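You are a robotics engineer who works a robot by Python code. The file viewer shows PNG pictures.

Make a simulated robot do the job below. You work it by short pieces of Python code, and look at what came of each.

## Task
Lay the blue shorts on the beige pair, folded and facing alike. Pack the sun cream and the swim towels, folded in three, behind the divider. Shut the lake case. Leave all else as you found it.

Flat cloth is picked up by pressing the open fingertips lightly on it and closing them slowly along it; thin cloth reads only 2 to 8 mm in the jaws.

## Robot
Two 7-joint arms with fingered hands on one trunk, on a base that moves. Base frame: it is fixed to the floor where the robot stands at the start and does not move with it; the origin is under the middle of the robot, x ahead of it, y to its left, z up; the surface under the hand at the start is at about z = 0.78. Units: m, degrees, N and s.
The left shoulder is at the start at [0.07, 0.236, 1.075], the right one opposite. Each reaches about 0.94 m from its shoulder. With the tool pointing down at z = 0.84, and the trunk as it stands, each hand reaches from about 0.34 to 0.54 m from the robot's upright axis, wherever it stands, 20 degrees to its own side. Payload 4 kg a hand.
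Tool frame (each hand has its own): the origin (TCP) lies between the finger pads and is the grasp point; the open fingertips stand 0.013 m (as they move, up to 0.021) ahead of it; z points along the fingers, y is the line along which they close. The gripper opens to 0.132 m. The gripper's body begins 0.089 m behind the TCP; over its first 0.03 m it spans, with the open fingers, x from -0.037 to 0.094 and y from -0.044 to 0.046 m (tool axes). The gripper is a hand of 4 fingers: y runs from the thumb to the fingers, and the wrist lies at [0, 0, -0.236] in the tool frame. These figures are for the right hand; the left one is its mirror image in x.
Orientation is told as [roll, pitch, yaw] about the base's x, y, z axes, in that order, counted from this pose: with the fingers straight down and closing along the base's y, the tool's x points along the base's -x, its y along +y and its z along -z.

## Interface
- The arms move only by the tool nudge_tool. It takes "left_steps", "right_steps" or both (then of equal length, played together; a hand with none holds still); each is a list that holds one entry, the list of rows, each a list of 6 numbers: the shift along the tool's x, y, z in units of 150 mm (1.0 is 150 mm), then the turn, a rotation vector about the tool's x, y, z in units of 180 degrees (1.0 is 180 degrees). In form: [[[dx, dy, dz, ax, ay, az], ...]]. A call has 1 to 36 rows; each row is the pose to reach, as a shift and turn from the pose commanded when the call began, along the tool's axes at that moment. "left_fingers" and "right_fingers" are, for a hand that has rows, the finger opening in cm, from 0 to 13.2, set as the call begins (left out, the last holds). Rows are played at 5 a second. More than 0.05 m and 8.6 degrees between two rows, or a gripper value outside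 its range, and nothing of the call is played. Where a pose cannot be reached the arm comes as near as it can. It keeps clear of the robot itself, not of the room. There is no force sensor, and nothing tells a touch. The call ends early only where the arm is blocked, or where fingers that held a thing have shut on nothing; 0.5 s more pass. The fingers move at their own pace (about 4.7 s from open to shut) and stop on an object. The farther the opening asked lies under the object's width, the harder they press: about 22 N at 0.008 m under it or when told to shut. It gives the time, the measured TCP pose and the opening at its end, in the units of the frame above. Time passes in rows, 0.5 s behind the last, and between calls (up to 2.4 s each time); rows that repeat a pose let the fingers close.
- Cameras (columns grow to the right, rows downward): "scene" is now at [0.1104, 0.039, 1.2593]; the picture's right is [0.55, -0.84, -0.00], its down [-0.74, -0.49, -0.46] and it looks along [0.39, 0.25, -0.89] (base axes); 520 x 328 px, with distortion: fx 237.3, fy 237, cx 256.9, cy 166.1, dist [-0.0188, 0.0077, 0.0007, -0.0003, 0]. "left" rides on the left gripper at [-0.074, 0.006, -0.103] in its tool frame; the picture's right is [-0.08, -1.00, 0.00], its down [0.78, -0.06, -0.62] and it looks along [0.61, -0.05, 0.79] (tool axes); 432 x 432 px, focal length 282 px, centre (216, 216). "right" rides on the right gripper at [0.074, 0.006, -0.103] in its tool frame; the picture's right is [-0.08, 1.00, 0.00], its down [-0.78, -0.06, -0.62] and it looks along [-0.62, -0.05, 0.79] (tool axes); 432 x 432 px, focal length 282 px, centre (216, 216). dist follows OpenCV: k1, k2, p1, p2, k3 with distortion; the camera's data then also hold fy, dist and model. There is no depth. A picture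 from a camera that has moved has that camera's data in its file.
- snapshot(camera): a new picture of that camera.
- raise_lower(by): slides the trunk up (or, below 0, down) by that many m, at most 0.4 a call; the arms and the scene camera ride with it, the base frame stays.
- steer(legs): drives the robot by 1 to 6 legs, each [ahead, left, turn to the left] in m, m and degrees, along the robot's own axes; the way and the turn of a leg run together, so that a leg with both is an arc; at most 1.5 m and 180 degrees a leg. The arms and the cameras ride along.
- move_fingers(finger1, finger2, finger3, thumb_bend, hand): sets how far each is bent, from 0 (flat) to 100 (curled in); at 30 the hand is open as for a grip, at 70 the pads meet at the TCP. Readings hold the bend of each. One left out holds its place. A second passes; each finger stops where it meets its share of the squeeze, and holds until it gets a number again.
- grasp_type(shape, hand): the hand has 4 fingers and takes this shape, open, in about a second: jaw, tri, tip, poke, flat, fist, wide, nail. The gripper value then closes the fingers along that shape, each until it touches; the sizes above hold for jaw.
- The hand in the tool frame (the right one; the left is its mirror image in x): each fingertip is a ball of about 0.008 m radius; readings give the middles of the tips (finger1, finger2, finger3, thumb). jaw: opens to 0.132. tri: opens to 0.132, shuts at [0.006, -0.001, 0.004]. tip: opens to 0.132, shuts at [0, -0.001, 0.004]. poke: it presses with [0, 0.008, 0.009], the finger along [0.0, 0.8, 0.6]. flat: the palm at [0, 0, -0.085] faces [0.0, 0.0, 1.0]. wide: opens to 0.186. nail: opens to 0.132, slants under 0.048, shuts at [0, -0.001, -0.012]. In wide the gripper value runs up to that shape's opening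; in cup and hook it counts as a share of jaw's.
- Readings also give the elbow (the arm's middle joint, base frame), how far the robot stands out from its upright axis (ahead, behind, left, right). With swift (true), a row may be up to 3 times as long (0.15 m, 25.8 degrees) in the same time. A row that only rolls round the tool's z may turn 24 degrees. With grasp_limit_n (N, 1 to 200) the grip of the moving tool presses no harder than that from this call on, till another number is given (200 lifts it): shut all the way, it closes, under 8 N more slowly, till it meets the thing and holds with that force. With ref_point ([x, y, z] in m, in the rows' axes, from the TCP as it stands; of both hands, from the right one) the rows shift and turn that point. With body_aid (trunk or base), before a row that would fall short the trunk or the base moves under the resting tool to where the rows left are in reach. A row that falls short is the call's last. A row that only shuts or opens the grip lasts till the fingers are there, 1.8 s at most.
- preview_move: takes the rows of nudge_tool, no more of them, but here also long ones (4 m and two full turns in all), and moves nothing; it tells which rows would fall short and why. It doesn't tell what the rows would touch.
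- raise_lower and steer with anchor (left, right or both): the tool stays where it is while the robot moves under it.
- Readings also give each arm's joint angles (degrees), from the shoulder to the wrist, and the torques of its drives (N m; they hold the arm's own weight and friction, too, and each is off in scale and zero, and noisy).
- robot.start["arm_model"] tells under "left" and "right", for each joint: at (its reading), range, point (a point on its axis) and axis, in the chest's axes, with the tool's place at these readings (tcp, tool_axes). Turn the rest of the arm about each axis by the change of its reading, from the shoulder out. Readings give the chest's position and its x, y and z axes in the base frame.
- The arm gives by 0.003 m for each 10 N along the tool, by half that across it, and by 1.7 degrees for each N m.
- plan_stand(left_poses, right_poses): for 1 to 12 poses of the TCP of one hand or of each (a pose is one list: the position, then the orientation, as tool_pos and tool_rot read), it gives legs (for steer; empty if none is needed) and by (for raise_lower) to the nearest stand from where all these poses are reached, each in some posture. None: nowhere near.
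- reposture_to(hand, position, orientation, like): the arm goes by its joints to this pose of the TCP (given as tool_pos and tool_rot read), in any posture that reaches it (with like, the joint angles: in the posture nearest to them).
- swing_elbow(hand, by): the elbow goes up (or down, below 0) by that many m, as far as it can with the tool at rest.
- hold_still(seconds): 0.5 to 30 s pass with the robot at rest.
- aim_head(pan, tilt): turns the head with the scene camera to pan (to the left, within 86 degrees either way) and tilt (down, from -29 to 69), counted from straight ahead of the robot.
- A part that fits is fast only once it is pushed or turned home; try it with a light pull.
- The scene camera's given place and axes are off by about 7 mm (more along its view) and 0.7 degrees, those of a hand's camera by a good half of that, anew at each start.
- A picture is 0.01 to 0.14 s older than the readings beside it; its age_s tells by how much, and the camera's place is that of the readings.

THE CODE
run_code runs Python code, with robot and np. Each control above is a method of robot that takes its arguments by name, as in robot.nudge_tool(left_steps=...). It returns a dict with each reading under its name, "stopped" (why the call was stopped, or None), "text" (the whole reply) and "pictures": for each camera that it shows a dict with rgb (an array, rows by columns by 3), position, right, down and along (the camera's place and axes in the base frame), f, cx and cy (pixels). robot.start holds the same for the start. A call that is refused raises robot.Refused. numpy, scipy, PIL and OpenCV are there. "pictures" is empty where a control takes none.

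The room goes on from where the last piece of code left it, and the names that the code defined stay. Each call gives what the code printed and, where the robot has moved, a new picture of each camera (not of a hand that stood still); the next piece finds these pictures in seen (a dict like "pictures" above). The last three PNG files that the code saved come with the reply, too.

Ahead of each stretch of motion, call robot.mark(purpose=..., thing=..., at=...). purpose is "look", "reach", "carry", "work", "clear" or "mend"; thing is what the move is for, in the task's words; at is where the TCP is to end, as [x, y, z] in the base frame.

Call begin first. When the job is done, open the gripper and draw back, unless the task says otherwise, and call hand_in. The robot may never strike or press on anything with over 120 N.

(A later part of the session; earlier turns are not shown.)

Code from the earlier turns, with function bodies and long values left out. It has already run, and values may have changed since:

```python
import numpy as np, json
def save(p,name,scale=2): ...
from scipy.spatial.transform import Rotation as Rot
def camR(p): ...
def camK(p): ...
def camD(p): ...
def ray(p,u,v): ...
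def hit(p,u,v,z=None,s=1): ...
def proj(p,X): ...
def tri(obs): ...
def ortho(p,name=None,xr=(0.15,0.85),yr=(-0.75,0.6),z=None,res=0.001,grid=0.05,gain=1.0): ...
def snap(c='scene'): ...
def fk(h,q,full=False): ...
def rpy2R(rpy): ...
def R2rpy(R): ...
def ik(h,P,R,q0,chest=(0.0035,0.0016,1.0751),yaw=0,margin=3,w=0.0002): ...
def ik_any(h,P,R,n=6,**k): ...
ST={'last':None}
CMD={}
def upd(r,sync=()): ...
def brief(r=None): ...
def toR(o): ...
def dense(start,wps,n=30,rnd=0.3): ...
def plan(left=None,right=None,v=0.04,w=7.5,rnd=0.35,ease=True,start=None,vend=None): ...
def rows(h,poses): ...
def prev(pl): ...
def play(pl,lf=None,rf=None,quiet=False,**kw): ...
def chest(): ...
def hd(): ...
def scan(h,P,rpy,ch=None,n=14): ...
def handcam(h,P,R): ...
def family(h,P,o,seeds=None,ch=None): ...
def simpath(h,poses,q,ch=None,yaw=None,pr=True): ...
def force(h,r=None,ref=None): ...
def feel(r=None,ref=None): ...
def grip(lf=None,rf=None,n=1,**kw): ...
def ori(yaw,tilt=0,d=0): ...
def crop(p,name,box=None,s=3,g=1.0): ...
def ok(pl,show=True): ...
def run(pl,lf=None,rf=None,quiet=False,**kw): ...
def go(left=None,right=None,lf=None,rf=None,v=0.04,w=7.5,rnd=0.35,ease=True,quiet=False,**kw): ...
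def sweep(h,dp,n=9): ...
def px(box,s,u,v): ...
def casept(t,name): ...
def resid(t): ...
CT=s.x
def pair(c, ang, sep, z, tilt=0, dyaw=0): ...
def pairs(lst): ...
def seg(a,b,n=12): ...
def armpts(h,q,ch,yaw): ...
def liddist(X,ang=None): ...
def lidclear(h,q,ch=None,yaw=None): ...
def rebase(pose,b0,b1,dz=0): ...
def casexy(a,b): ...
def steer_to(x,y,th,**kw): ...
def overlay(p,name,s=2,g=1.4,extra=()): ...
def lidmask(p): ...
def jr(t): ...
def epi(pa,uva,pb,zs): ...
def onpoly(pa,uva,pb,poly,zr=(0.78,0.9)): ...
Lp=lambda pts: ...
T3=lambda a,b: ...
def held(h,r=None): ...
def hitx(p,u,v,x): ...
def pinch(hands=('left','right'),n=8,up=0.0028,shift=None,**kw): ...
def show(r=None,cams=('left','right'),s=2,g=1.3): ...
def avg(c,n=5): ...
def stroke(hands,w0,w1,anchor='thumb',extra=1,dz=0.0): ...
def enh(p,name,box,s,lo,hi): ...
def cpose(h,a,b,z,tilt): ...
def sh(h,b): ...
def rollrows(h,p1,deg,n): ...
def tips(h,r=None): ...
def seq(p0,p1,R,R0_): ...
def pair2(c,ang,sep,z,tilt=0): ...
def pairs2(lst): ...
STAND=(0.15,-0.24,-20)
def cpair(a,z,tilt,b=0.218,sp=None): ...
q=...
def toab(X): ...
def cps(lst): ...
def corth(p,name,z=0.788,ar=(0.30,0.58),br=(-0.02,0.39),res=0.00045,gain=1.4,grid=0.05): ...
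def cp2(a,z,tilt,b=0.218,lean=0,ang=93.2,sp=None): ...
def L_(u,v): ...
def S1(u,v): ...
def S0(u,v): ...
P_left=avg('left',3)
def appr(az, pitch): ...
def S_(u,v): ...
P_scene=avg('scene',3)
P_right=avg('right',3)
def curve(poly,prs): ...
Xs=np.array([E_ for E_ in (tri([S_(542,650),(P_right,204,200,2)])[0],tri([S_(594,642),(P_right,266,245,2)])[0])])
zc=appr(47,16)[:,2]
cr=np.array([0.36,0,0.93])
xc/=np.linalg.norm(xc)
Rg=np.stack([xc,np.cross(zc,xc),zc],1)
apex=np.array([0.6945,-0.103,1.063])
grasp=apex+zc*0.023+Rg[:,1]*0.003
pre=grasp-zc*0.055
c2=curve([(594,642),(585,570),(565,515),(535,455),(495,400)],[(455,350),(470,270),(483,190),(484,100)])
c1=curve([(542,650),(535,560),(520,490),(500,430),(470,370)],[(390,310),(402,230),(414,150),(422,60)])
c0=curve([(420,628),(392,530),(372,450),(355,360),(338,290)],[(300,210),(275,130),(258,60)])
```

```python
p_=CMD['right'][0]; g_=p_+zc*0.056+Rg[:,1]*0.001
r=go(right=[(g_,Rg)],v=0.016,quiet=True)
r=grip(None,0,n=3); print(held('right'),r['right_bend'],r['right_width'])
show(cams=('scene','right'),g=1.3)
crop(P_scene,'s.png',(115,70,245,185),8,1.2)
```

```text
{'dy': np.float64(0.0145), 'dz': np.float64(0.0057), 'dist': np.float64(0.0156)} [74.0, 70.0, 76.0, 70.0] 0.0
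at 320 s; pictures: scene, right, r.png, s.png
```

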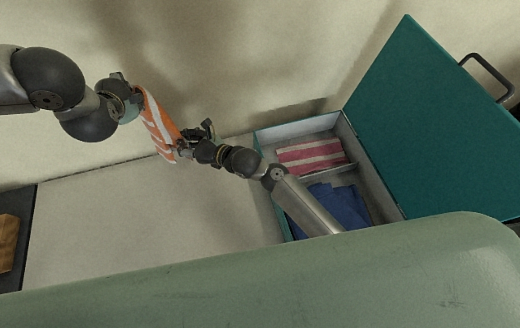

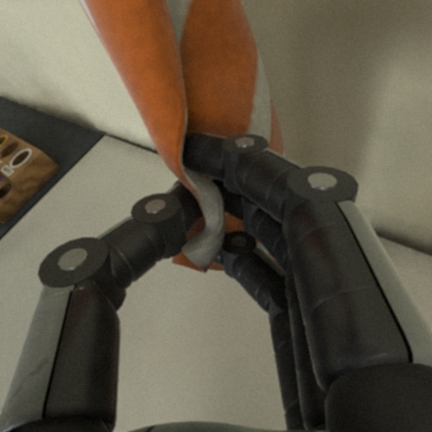

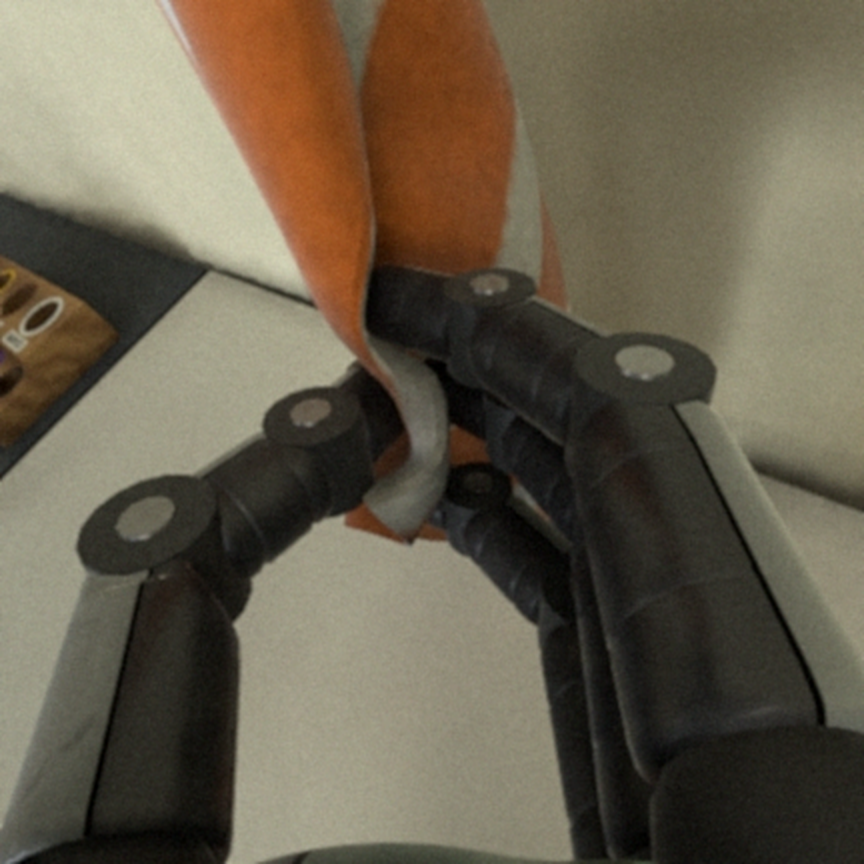

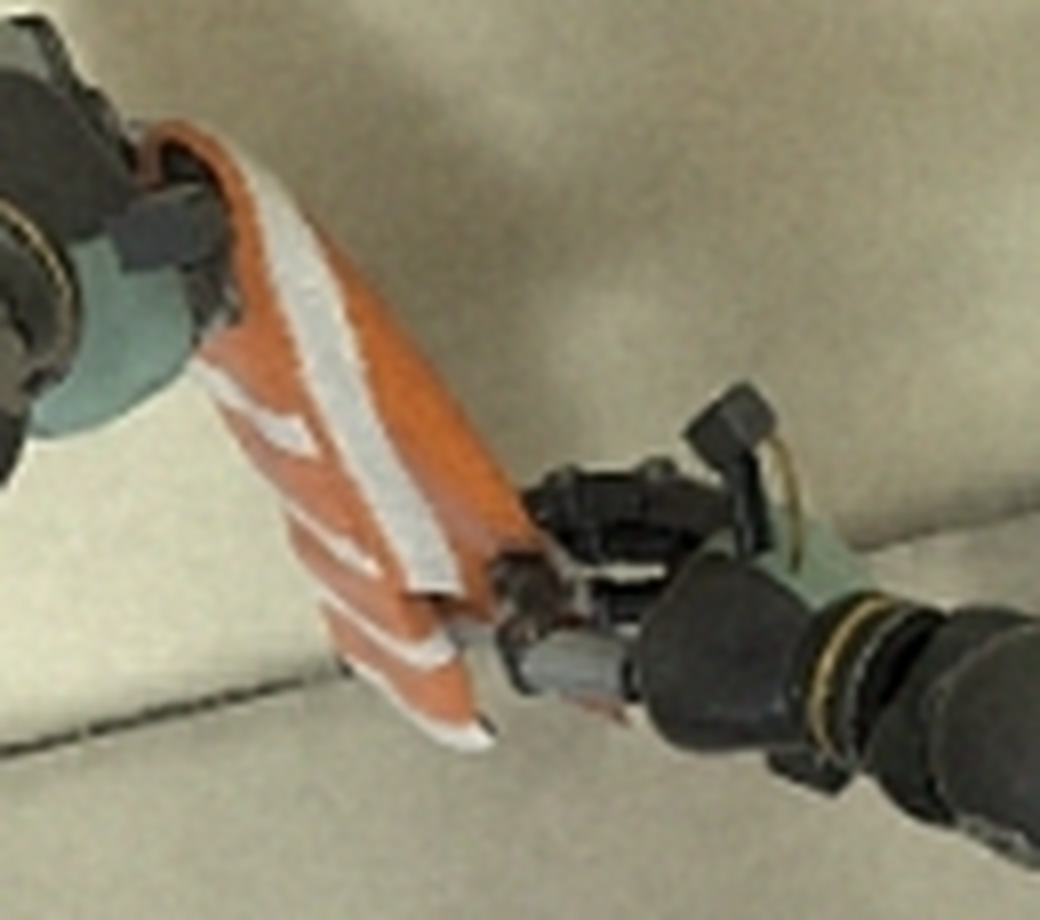

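```python
robot.mark(purpose='work',thing='orange swim towel, spread it',at=[0.775,-0.11,1.17])
def lean(R,deg):  # tool z swung toward the left (+y)
    return Rot.from_rotvec(casept(CT,'ex')*np.radians(deg)).as_matrix()@R
Lp=np.array([0.765,-0.02,1.205]); Rp_=Lp+[0.008,-0.158,-0.088]
pl=plan(left=[((0.762,-0.012,1.21),None),(Lp,ori(93,52,3))],right=[((0.738,-0.135,1.082),None),(Rp_,lean(ori(-87,45,3),28))],v=0.025,w=7)
print(len(pl['left']),[round(float(np.linalg.norm(a[0]-b[0])),3) for a,b in zip(pl['left'],pl['right'])])
r=run(pl)
show(cams=('scene','left','right'))
crop(P_scene,'s.png',(115,60,275,200),6,1.2)
```

```text
13 [0.183, 0.18, 0.178, 0.178, 0.178, 0.177, 0.177, 0.177, 0.178, 0.179, 0.179, 0.18, 0.181]
t 323.4 stopped None base [0.1617, -0.2032, -3.1] chest [0.1647, -0.1996, 1.4381]
  left [0.7655, -0.0222, 1.205] [-52.0, 0.0, 92.9] w 0.0 q [107.4, 43.4, -113.2, 128.6, -72.5, -49.1, -1.5] elb [0.5171, 0.235, 1.5081]
  right [0.7728, -0.1797, 1.1172] [44.7, 28.0, -87.1] w 0.0 q [30.0, 15.7, -40.7, 107.8, -40.2, -62.1, 98.8] elb [0.403, -0.523, 1.156]
at 326 s; pictures: scene, right, left, l.png, r.png, s.png
```

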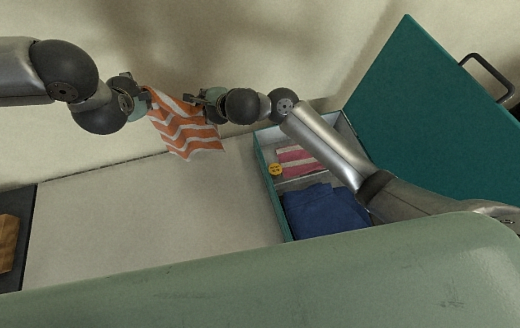

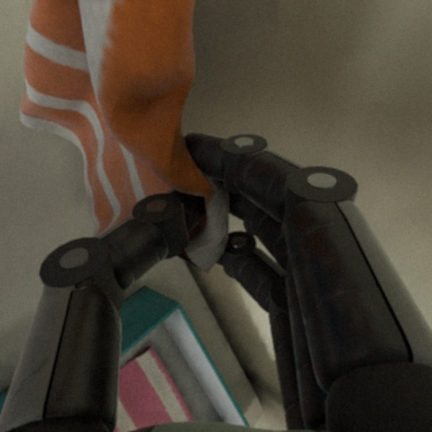

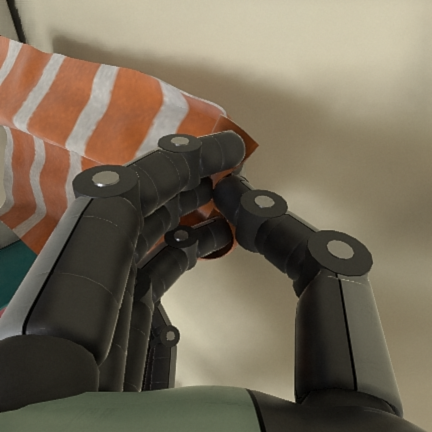

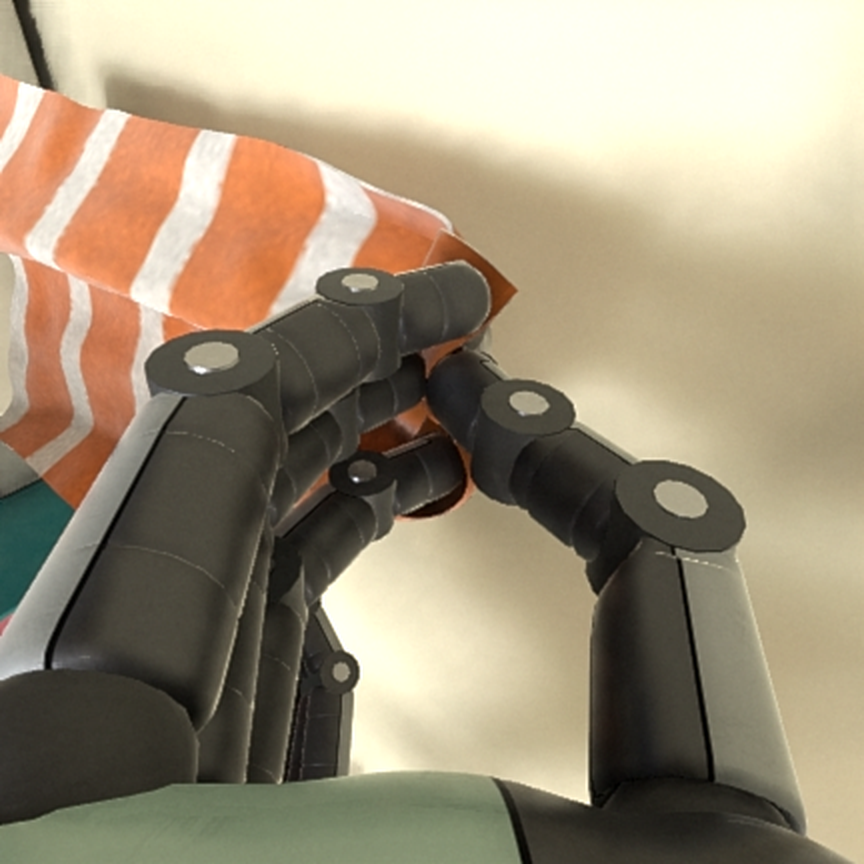

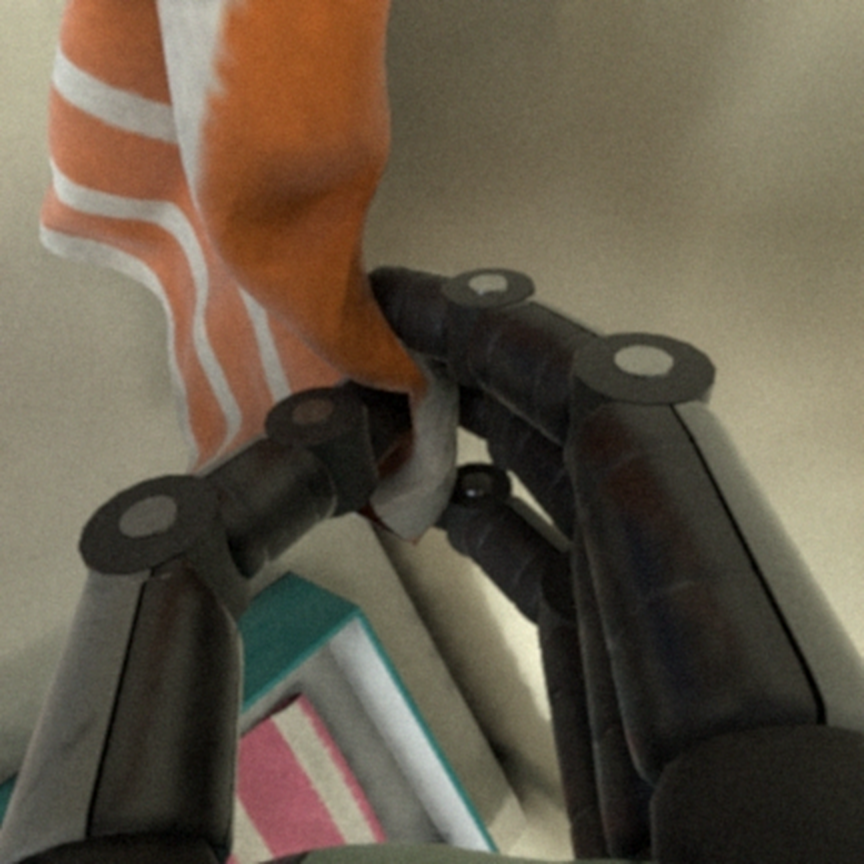

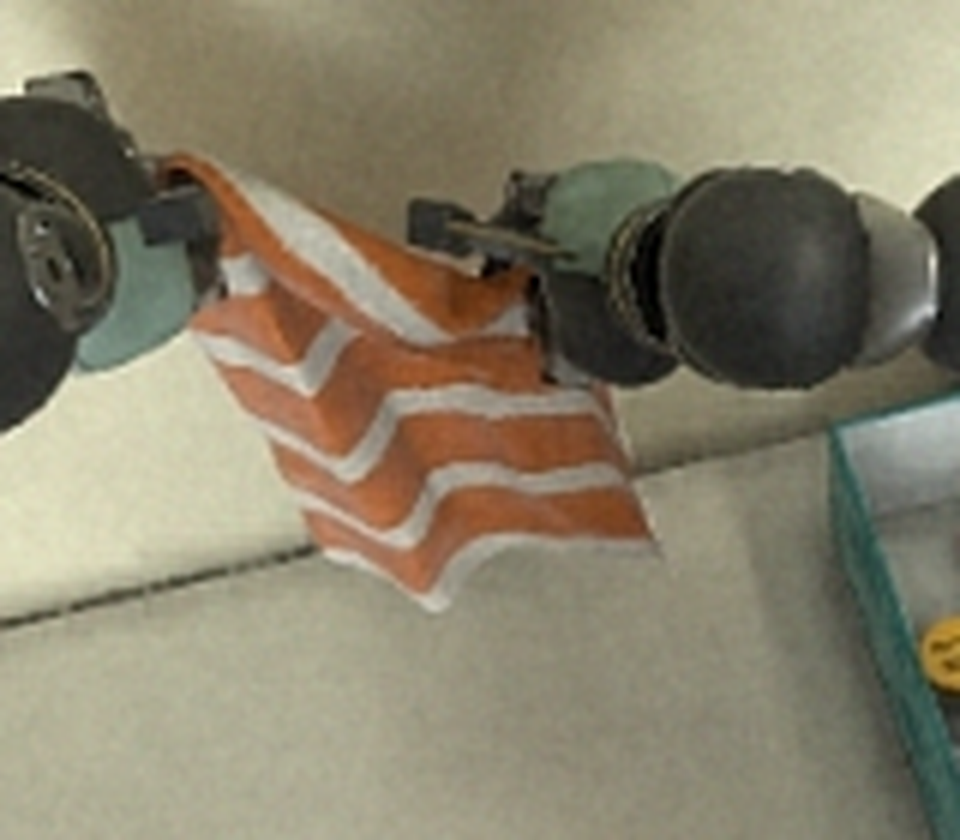

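```python
robot.mark(purpose='work',thing='orange swim towel, lay it flat',at=[0.53,-0.1,0.83])
Wl=[((0.805,-0.018,1.175),ori(93,52,3)),((0.70,-0.018,1.055),ori(95,36,3)),((0.575,-0.018,0.92),ori(97,16,3)),((0.485,-0.018,0.817),ori(98,2,3))]
Wr=[((0.812,-0.181,1.095),lean(ori(-87,45,3),26)),((0.705,-0.184,0.975),lean(ori(-87,30,3),22)),((0.605,-0.186,0.865),lean(ori(-87,12,3),17)),((0.578,-0.183,0.835),lean(ori(-85,4,3),15))]
pl=plan(left=Wl,right=Wr,v=0.03)
print(len(pl['left']),[round(float(np.linalg.norm(a[0]-b[0])),3) for a,b in zip(pl['left'],pl['right'])]); print(ok(pl))
for h in pl: simpath(h,pl[h],np.array(ST['last'][h+'_joint angles']))
```

```text
19 [0.181, 0.182, 0.182, 0.183, 0.183, 0.184, 0.184, 0.184, 0.182, 0.181, 0.181, 0.18, 0.179, 0.178, 0.177, 0.178, 0.182, 0.187, 0.19]
True
    left 0 [ 105.   45. -114.  125.  -66.  -50.   -8.] 0.0 0.0
    left 4 [  98.   44. -118.  123.  -60.  -49.  -11.] 0.0 0.0
    left 9 [  88.   43. -122.  124.  -57.  -46.   -7.] 0.0 0.0
    left 13 [  79.   42. -125.  119.  -51.  -42.  -10.] 0.0 0.0
    left 18 [  67.   38. -128.  109.  -43.  -34.  -16.] 0.0 0.0
    right 0 [ 32.  16. -43. 104. -37. -60.  96.] 0.0 0.0
    right 4 [ 28.  16. -45. 100. -41. -58.  96.] 0.0 0.0
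    right 9 [ 21.  16. -45.  96. -52. -58. 100.] 0.0 0.0
    right 13 [ 19.  13. -45.  89. -59. -58. 102.] 0.0 0.0
    right 18 [ 20.   9. -45.  81. -67. -57. 103.] 0.0 0.0
at 326 s; pictures: scene
```

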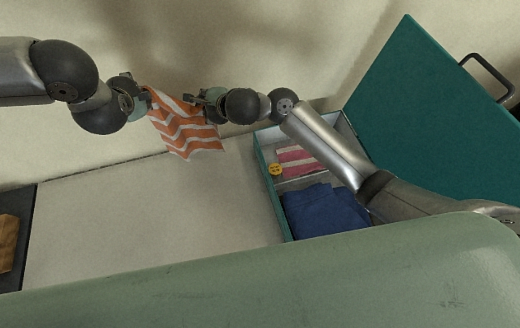

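```python
r=run(pl)
show(cams=('scene','left','right'))
ortho(P_scene,'s.png',xr=(0.42,0.9),yr=(-0.33,0.15),z=0.785,res=0.0005,gain=1.3);
```

```text
t 330.6 stopped None base [0.1617, -0.2032, -3.1] chest [0.1637, -0.1994, 1.4386]
  left [0.4859, -0.0191, 0.8177] [-2.1, 0.1, 97.9] w 0.0 q [64.3, 39.1, -123.5, 108.9, -45.3, -35.8, -17.2] elb [0.5028, 0.2158, 1.2991]
  right [0.5784, -0.1843, 0.8354] [4.7, 15.1, -85.0] w 0.0 q [20.0, 10.2, -45.1, 82.0, -66.3, -56.7, 103.1] elb [0.354, -0.4859, 1.1211]
at 331 s; pictures: scene, right, left, l.png, r.png, s.png
```

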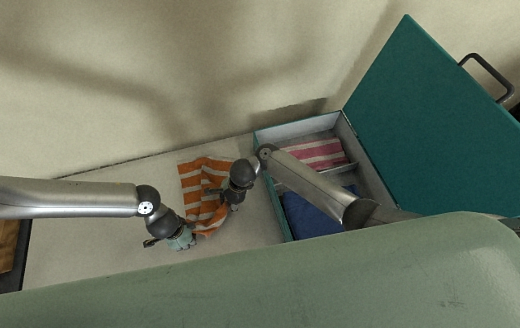

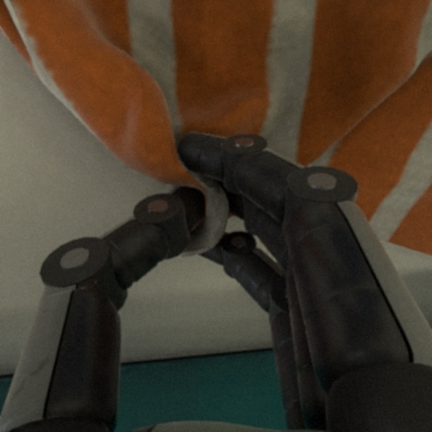

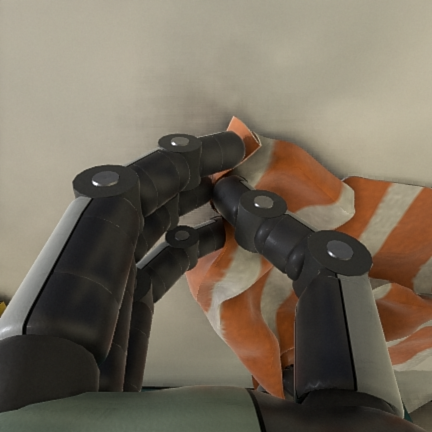

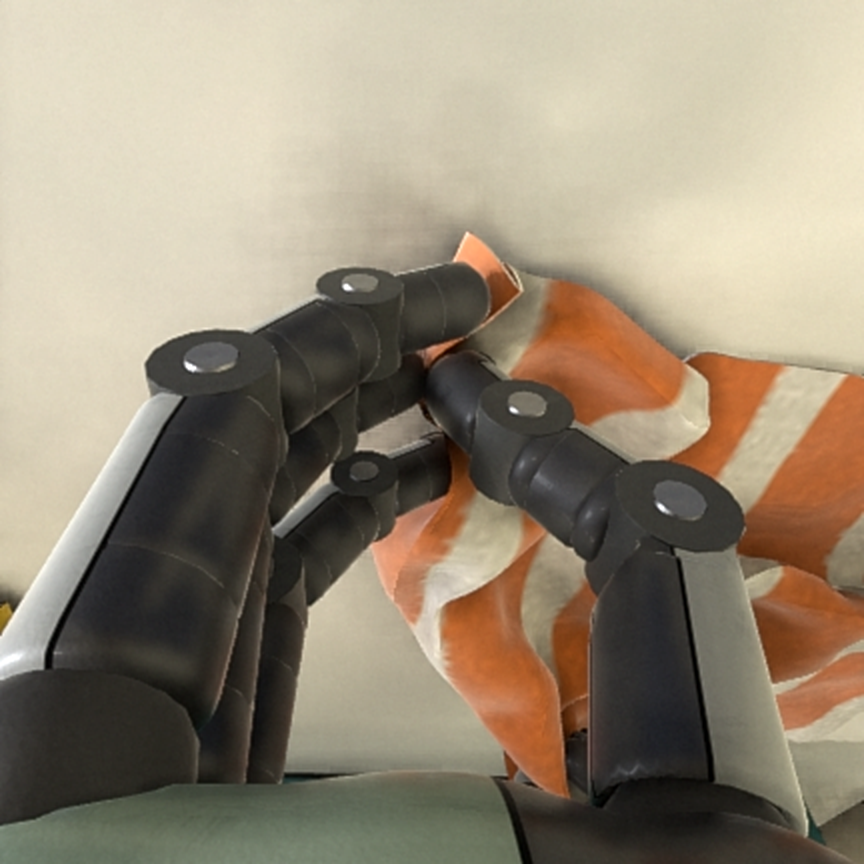

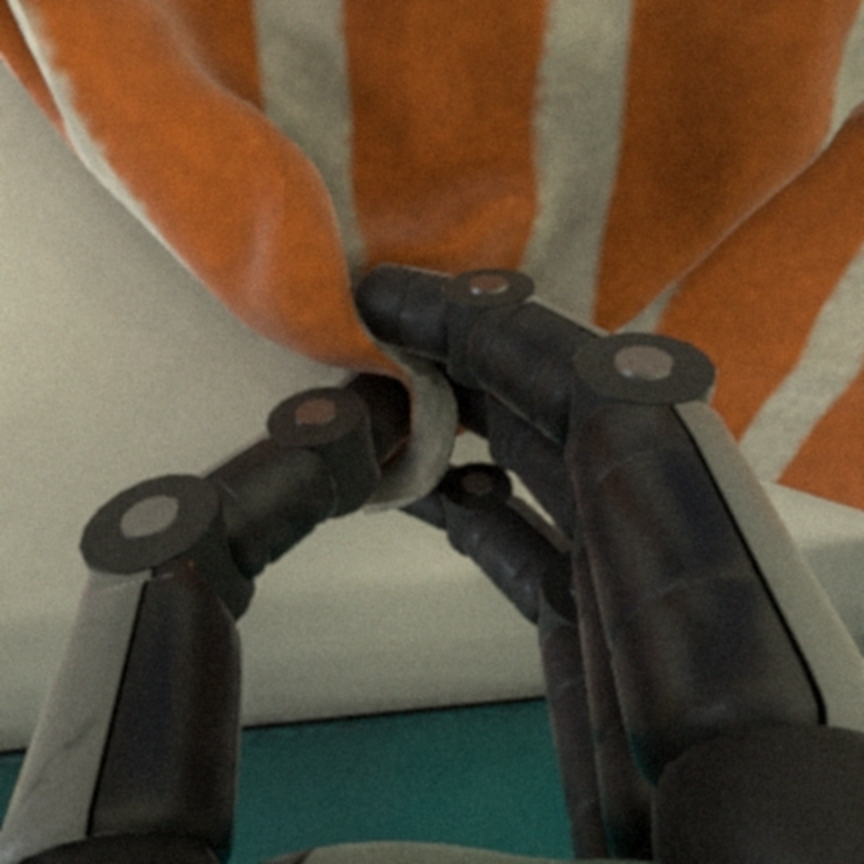

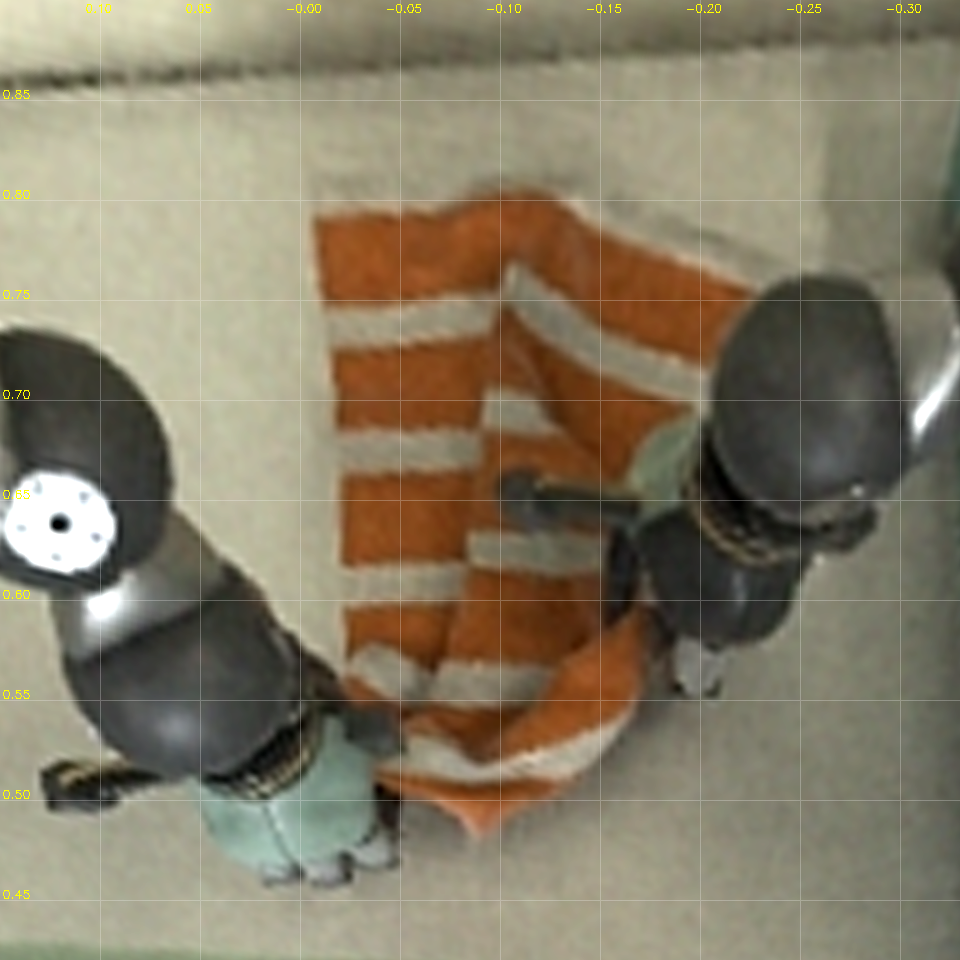

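```python
r=go(left=[((0.445,-0.010,0.809),ori(98,0,3))],right=[((0.545,-0.174,0.83),None)],v=0.02)
show(cams=('scene','left'))
ortho(P_scene,'s.png',xr=(0.42,0.9),yr=(-0.33,0.15),z=0.785,res=0.0005,gain=1.3);
ortho(P_left,'l2.png',xr=(0.40,0.70),yr=(-0.25,0.05),z=0.785,res=0.00035,gain=1.2,grid=0.02);
```

```text
t 331.9 stopped None base [0.1617, -0.2032, -3.1] chest [0.1634, -0.1993, 1.4386]
  left [0.4457, -0.0114, 0.8094] [-0.1, 0.0, 97.9] w 0.0 q [61.5, 40.8, -124.9, 111.1, -43.1, -37.8, -18.2] elb [0.4899, 0.226, 1.29]
  right [0.545, -0.1755, 0.8297] [4.6, 15.0, -85.0] w 0.0 q [16.3, 11.2, -47.1, 86.3, -64.0, -58.7, 103.7] elb [0.3321, -0.4901, 1.1139]
at 332 s; pictures: scene, right, left, l.png, s.png, l2.png
```

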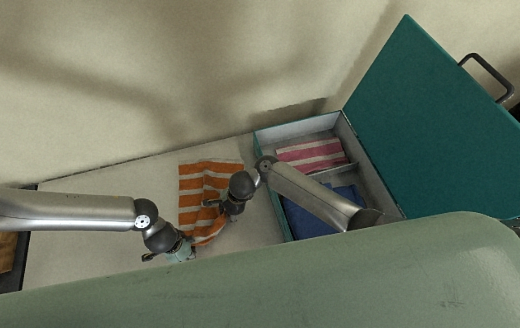

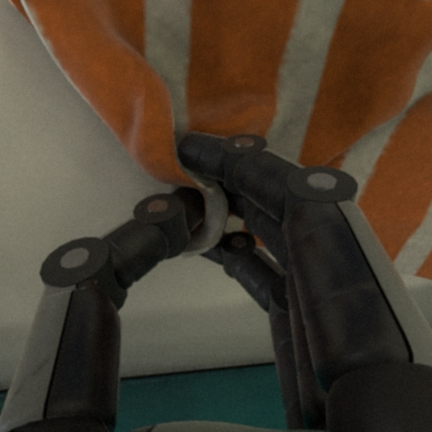

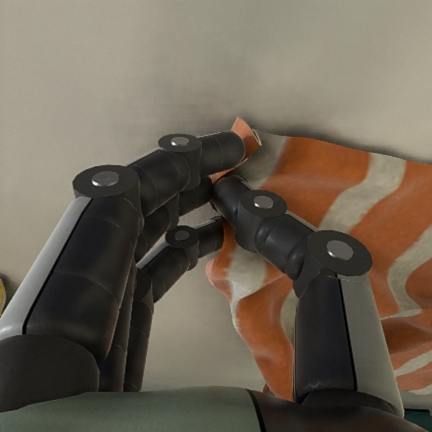

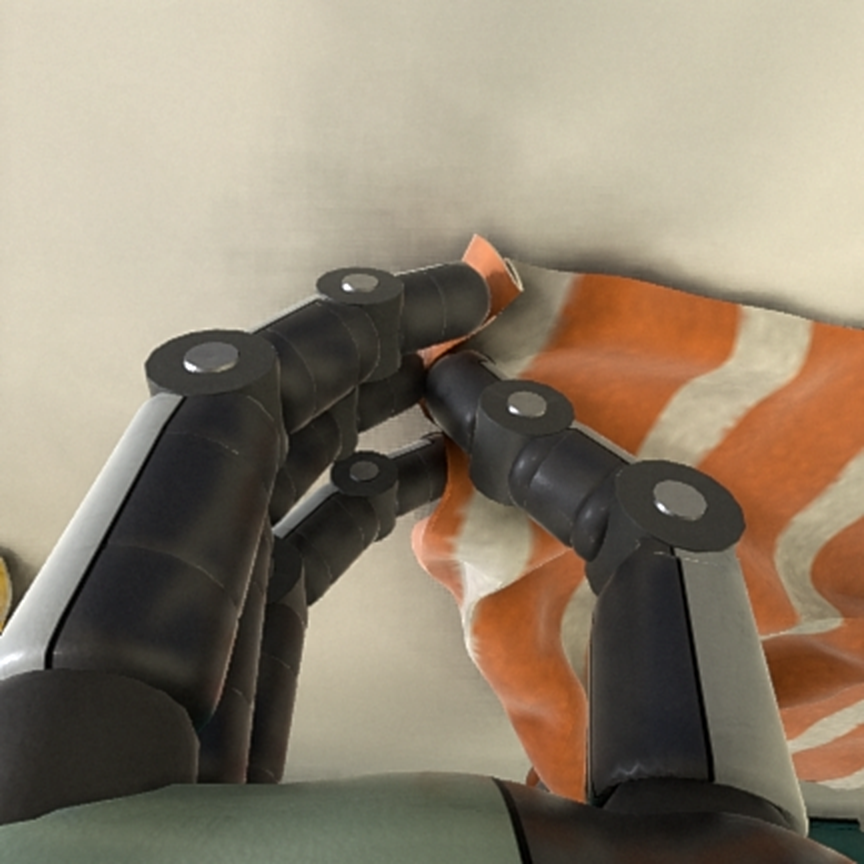

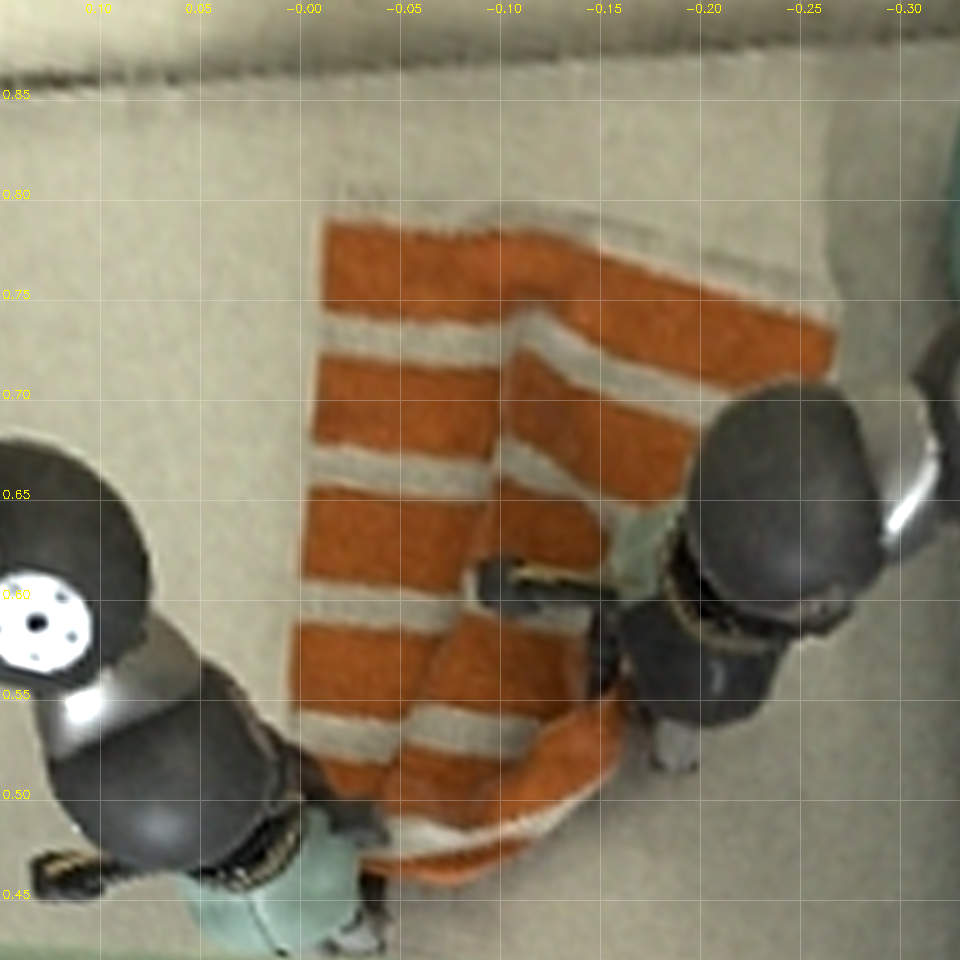

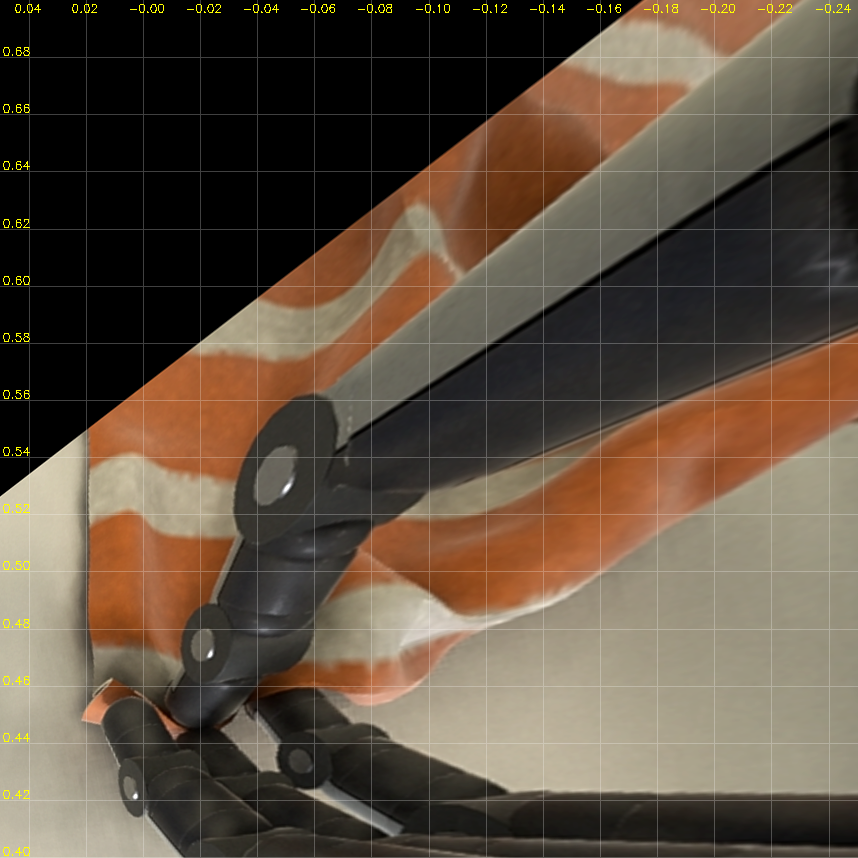

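```python
robot.mark(purpose='reach',thing='orange swim towel, third line on its left edge',at=[0.529,-0.023,0.791])
RL=ori(92,-1.5,2); pL=np.array([0.529,-0.023,0.791]); p_,R_=CMD['left']
rows_=[(p_+[-0.001,0,0.001],R_),(p_+[-0.003,0,0.003],R_),(p_+[-0.005,0,0.007],R_),(p_+[-0.006,0,0.014],R_),(p_+[-0.005,0,0.026],R_)]
b_=plan(left=[((0.46,-0.013,0.85),None),(pL+[-0.012,0,0.05],RL),(pL+[0,0,0.032],RL)],v=0.025,start={'left':rows_[-1]})
r=run({'left':rows_+b_['left']},4.0,None)
show(cams=('left',))
ortho(P_left,'l2.png',xr=(0.40,0.70),yr=(-0.25,0.05),z=0.785,res=0.00035,gain=1.2,grid=0.02);
```

```text
t 334.4 stopped None base [0.1617, -0.2032, -3.1] chest [0.164, -0.1994, 1.4378]
  left [0.5302, -0.0244, 0.8235] [1.6, 0.0, 92.1] w 0.0404 q [67.7, 36.5, -121.0, 102.0, -49.5, -24.7, -23.8] elb [0.5191, 0.2019, 1.311]
  right [0.545, -0.1753, 0.8299] [4.6, 15.1, -85.0] w 0.0 q [16.2, 11.2, -47.1, 86.5, -64.3, -58.8, 103.9] elb [0.331, -0.4898, 1.1131]
at 334 s; pictures: scene, left, l.png, l2.png
```

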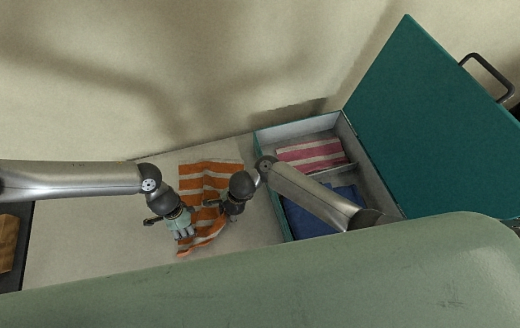

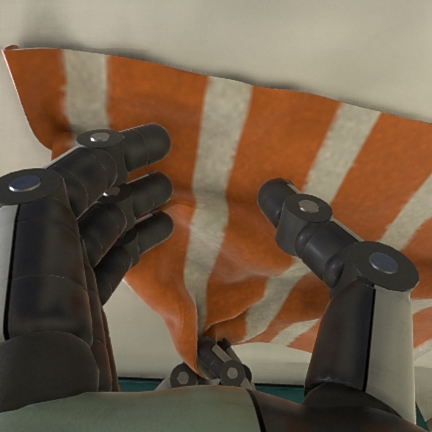

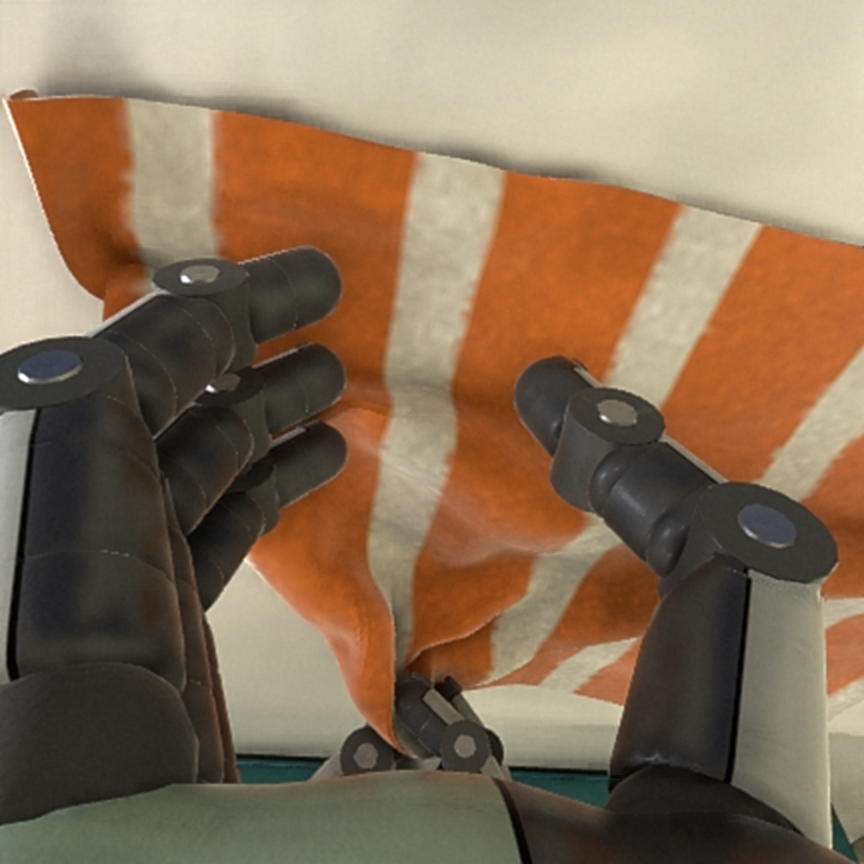

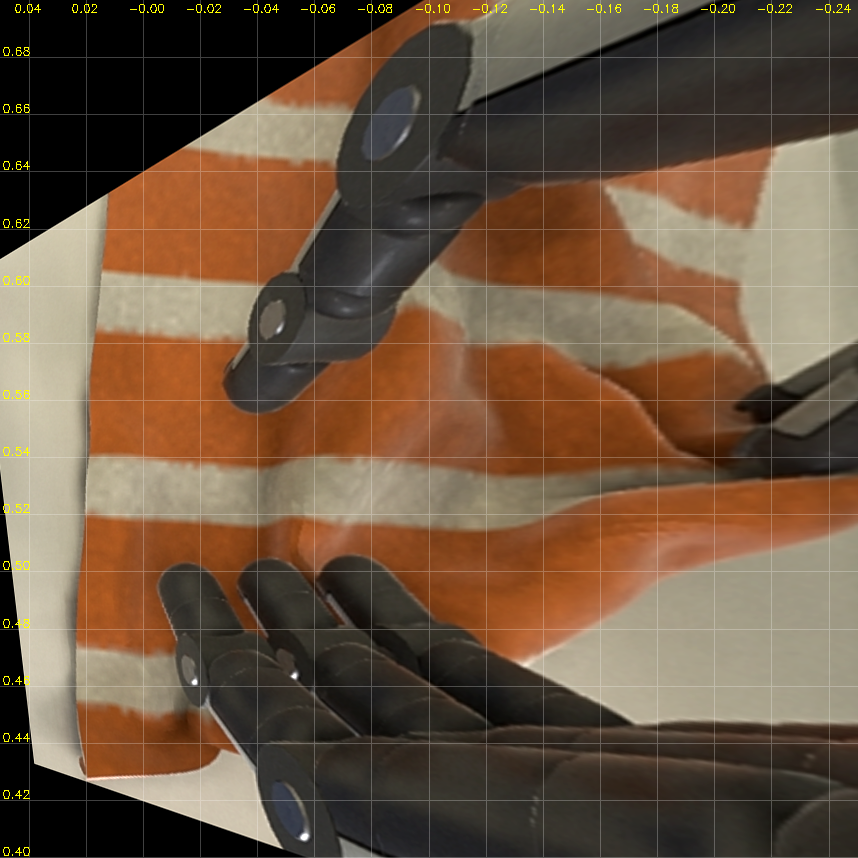

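```python
pL=np.array([0.531,-0.017,0.791]); RL=ori(90,-1.5,0)
r=go(left=[(pL+[0,0,0.015],RL),(pL,RL)],v=0.016,quiet=True); feel(r)
r=pinch(('left',),n=8,up=0.0028); show(cams=('left','right'))
```

```text
left dev mm [ 1.2 -1.6  4.1] w 0.0409 bend [58.0, 58.0, 58.0, 58.0] tipz [0.0057, 0.0049, 0.0055, 0.0031] tq [11.81, 1.3, 3.58, 1.28, 0.34, 0.21, 0.07] F [ -2.8  -4.1 -30.2]
  right dev mm [-0.2 -1.4  0. ] w 0.0 bend [75.0, 69.0, 76.0, 71.0] tipz [0.0013, 0.008, 0.002, 0.0027] tq [9.65, -2.67, 3.94, 10.66, 0.13, 0.12, 0.18] F [  5.   11.8 -39.3]
left {'dy': np.float64(0.0187), 'dz': np.float64(0.002), 'dist': np.float64(0.0188)} 0.0 [74.0, 71.0, 74.0, 68.0]
at 340 s; pictures: scene, left, l.png, r.png
```

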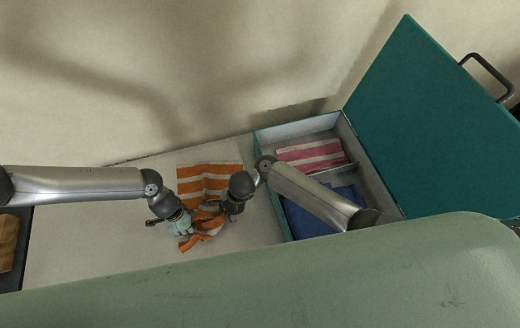

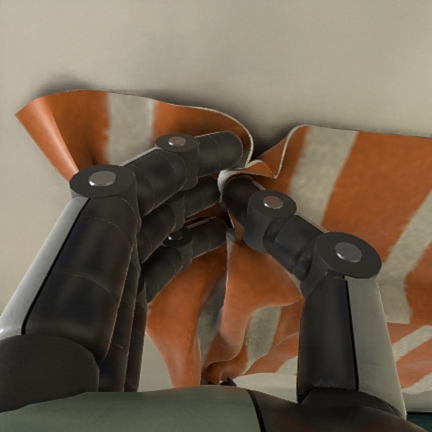

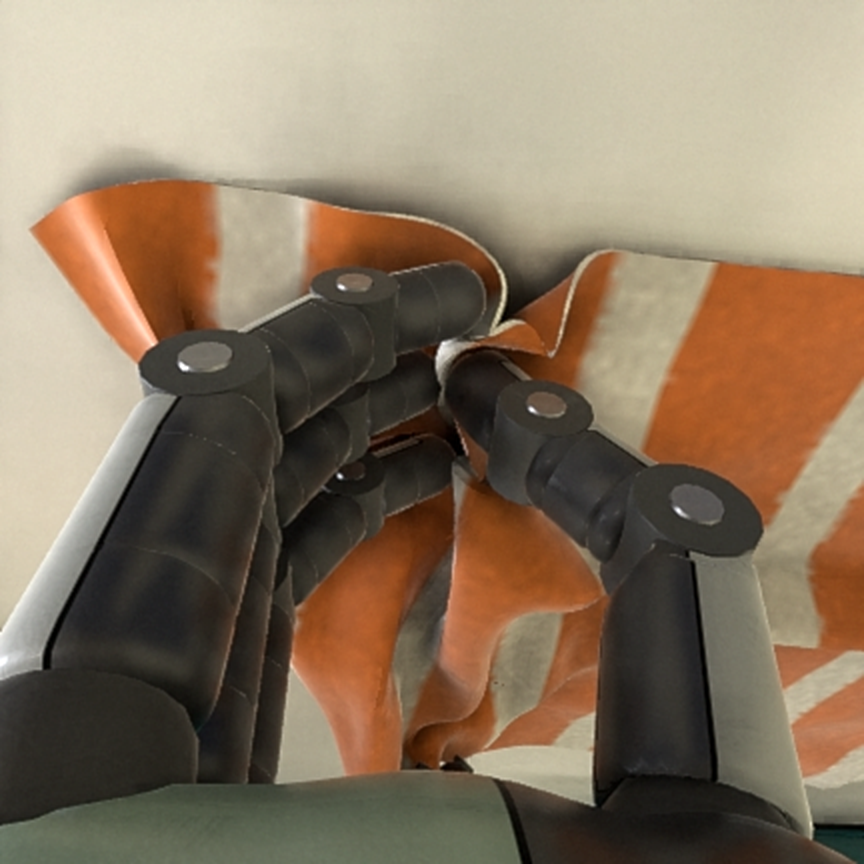

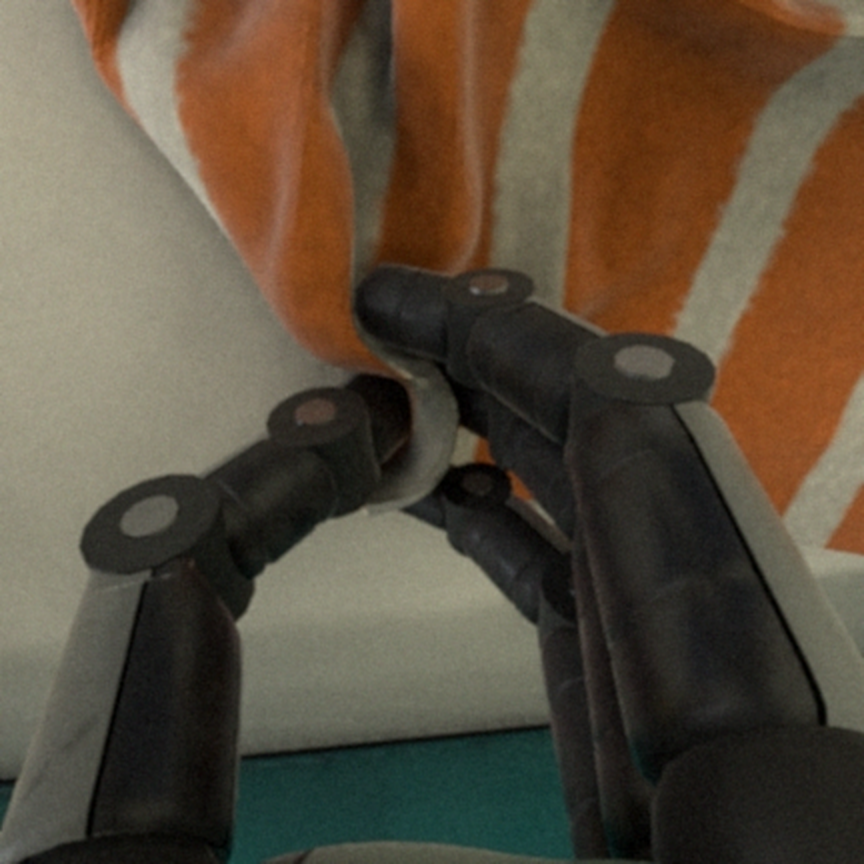

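```python
b0=ST['last']['robot x, y, heading']; sep=0.19
Lc,Rc=cp2(0.33,1.2,35,0.222,0,93.2,sep)
gl=rebase(Lc,STAND,b0); gr=rebase(Rc,STAND,b0); print(gl[0],gr[0])
robot.mark(purpose='carry',thing='orange swim towel',at=list((gl[0]+gr[0])/2))
pl=plan(left=[((0.55,-0.015,0.87),ori(93,3,3)),((0.60,-0.08,1.03),ori(100,18,10)),gl],right=[((0.562,-0.187,0.875),lean(ori(-87,5,3),10)),((0.635,-0.262,1.03),lean(ori(-80,18,10),4)),gr],v=0.04)
print(len(pl['left']),[round(float(np.linalg.norm(a[0]-b[0])),3) for a,b in zip(pl['left'],pl['right'])],ok(pl))
for h in pl: o=simpath(h,pl[h],np.array(ST['last'][h+'_joint angles']))
print(lidclear('right',o[-1][0],ch=[0.15,-0.245,1.438],yaw=-20))
```

```text
[ 0.65908466 -0.28436586  1.2       ] [ 0.72438    -0.46279377  1.2       ]
15 [0.164, 0.169, 0.174, 0.176, 0.179, 0.182, 0.184, 0.185, 0.186, 0.187, 0.187, 0.188, 0.189, 0.189, 0.19] True
    left 0 [  67.   37. -122.  100.  -47.  -25.  -28.] 0.0 0.0
    left 3 [  77.   39. -117.  116.  -60.  -31.   -9.] 0.0 0.0
    left 7 [  91.   25. -110.  125.  -81.  -29.   25.] 0.0 0.0
    left 10 [ 106.    5. -112.  118.  -82.  -16.   42.] 0.0 0.0
    left 14 [ 119.  -14. -111.  101.  -82.   -1.   45.] 0.0 0.0
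    right 0 [ 17.   9. -45.  86. -70. -62. 108.] 0.0 0.0
    right 3 [ 44.  18. -70.  97. -82. -47. 145.] 0.0 0.1
    right 7 [ 69.  30. -83. 115. -82. -35. 155.] 0.0 0.0
    right 10 [ 73.  46. -76. 121. -79. -29. 140.] 0.0 0.0
    right 14 [ 76.  62. -68. 120. -71. -19. 118.] 0.0 0.0
[0.111, 0.111, 0.123, 0.064, 0.165]
at 340 s; pictures: scene
```

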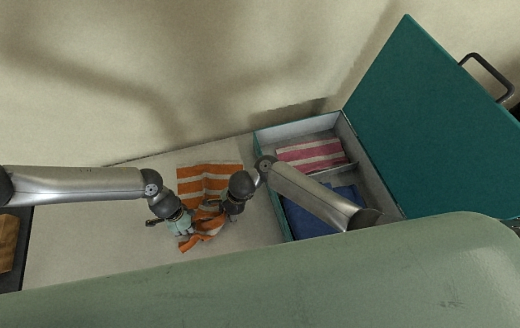

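```python
W_=pairs2([((0.60,-0.12),97,0.182,1.02,20),((0.66,-0.15),103,0.188,1.16,38),((0.685,-0.19),108,0.19,1.205,42)])
pl=plan(left=[((0.55,-0.015,0.87),ori(93,3,3))]+W_['left'],right=[((0.562,-0.187,0.875),lean(ori(-87,5,3),10))]+W_['right'],v=0.04)
print(len(pl['left']),ok(pl))
o=simpath('right',pl['right'],np.array(ST['last']['right_joint angles'])); print([min(lidclear('right',x[0])) for x in o])
r=run(pl)
q=np.array(r['right_joint angles']); b0=r['robot x, y, heading']
for t in np.linspace(0,1,5):
    b=np.array(b0)+(np.array(STAND)-np.array(b0))*t; print(lidclear('right',q,ch=[b[0]+.003,b[1],1.438],yaw=b[2]))
show(cams=('scene','left','right'))
crop(P_scene,'s.png',(140,60,300,200),6,1.2)
```

```text
PREVIEW 13 rows: right hand would fall short: row 12 (row 12: the arm would meet the robot's body; short by 0.007 m and 1.0 degrees; another posture of the arm reaches the last pose; with body_aid the robot looks for a place from which the rows are in reach)
13 False
    right 0 [ 17.   9. -45.  86. -70. -62. 108.] 0.0 0.0
    right 3 [ 49.  15. -78.  98. -82. -47. 153.] 0.0 0.1
    right 6 [ 75.  16. -94. 111. -82. -37. 170.] 0.005 2.6
    right 9 [ 87.  22. -92. 121. -82. -39. 170.] 0.002 1.3
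    right 12 [ 90.  35. -87. 124. -75. -36. 152.] 0.0 0.0
[0.214, 0.225, 0.195, 0.189, 0.198, 0.207, 0.2, 0.191, 0.187, 0.187, 0.179, 0.156, 0.143]
PREVIEW 13 rows: right hand would fall short: row 12 (row 12: the arm would meet the robot's body; short by 0.007 m and 1.0 degrees; another posture of the arm reaches the last pose; with body_aid the robot looks for a place from which the rows are in reach)
Traceback (most recent call last):
  File "code152", line 5, in <module>
    r=run(pl)
  File "code32", line 9, in run
    if not ok(pl): raise RuntimeError('not in reach')
                   ^^^^^^^^^^^^^^^^^^^^^^^^^^^^^^^^^^
RuntimeError: not in reach
at 340 s; pictures: scene
```

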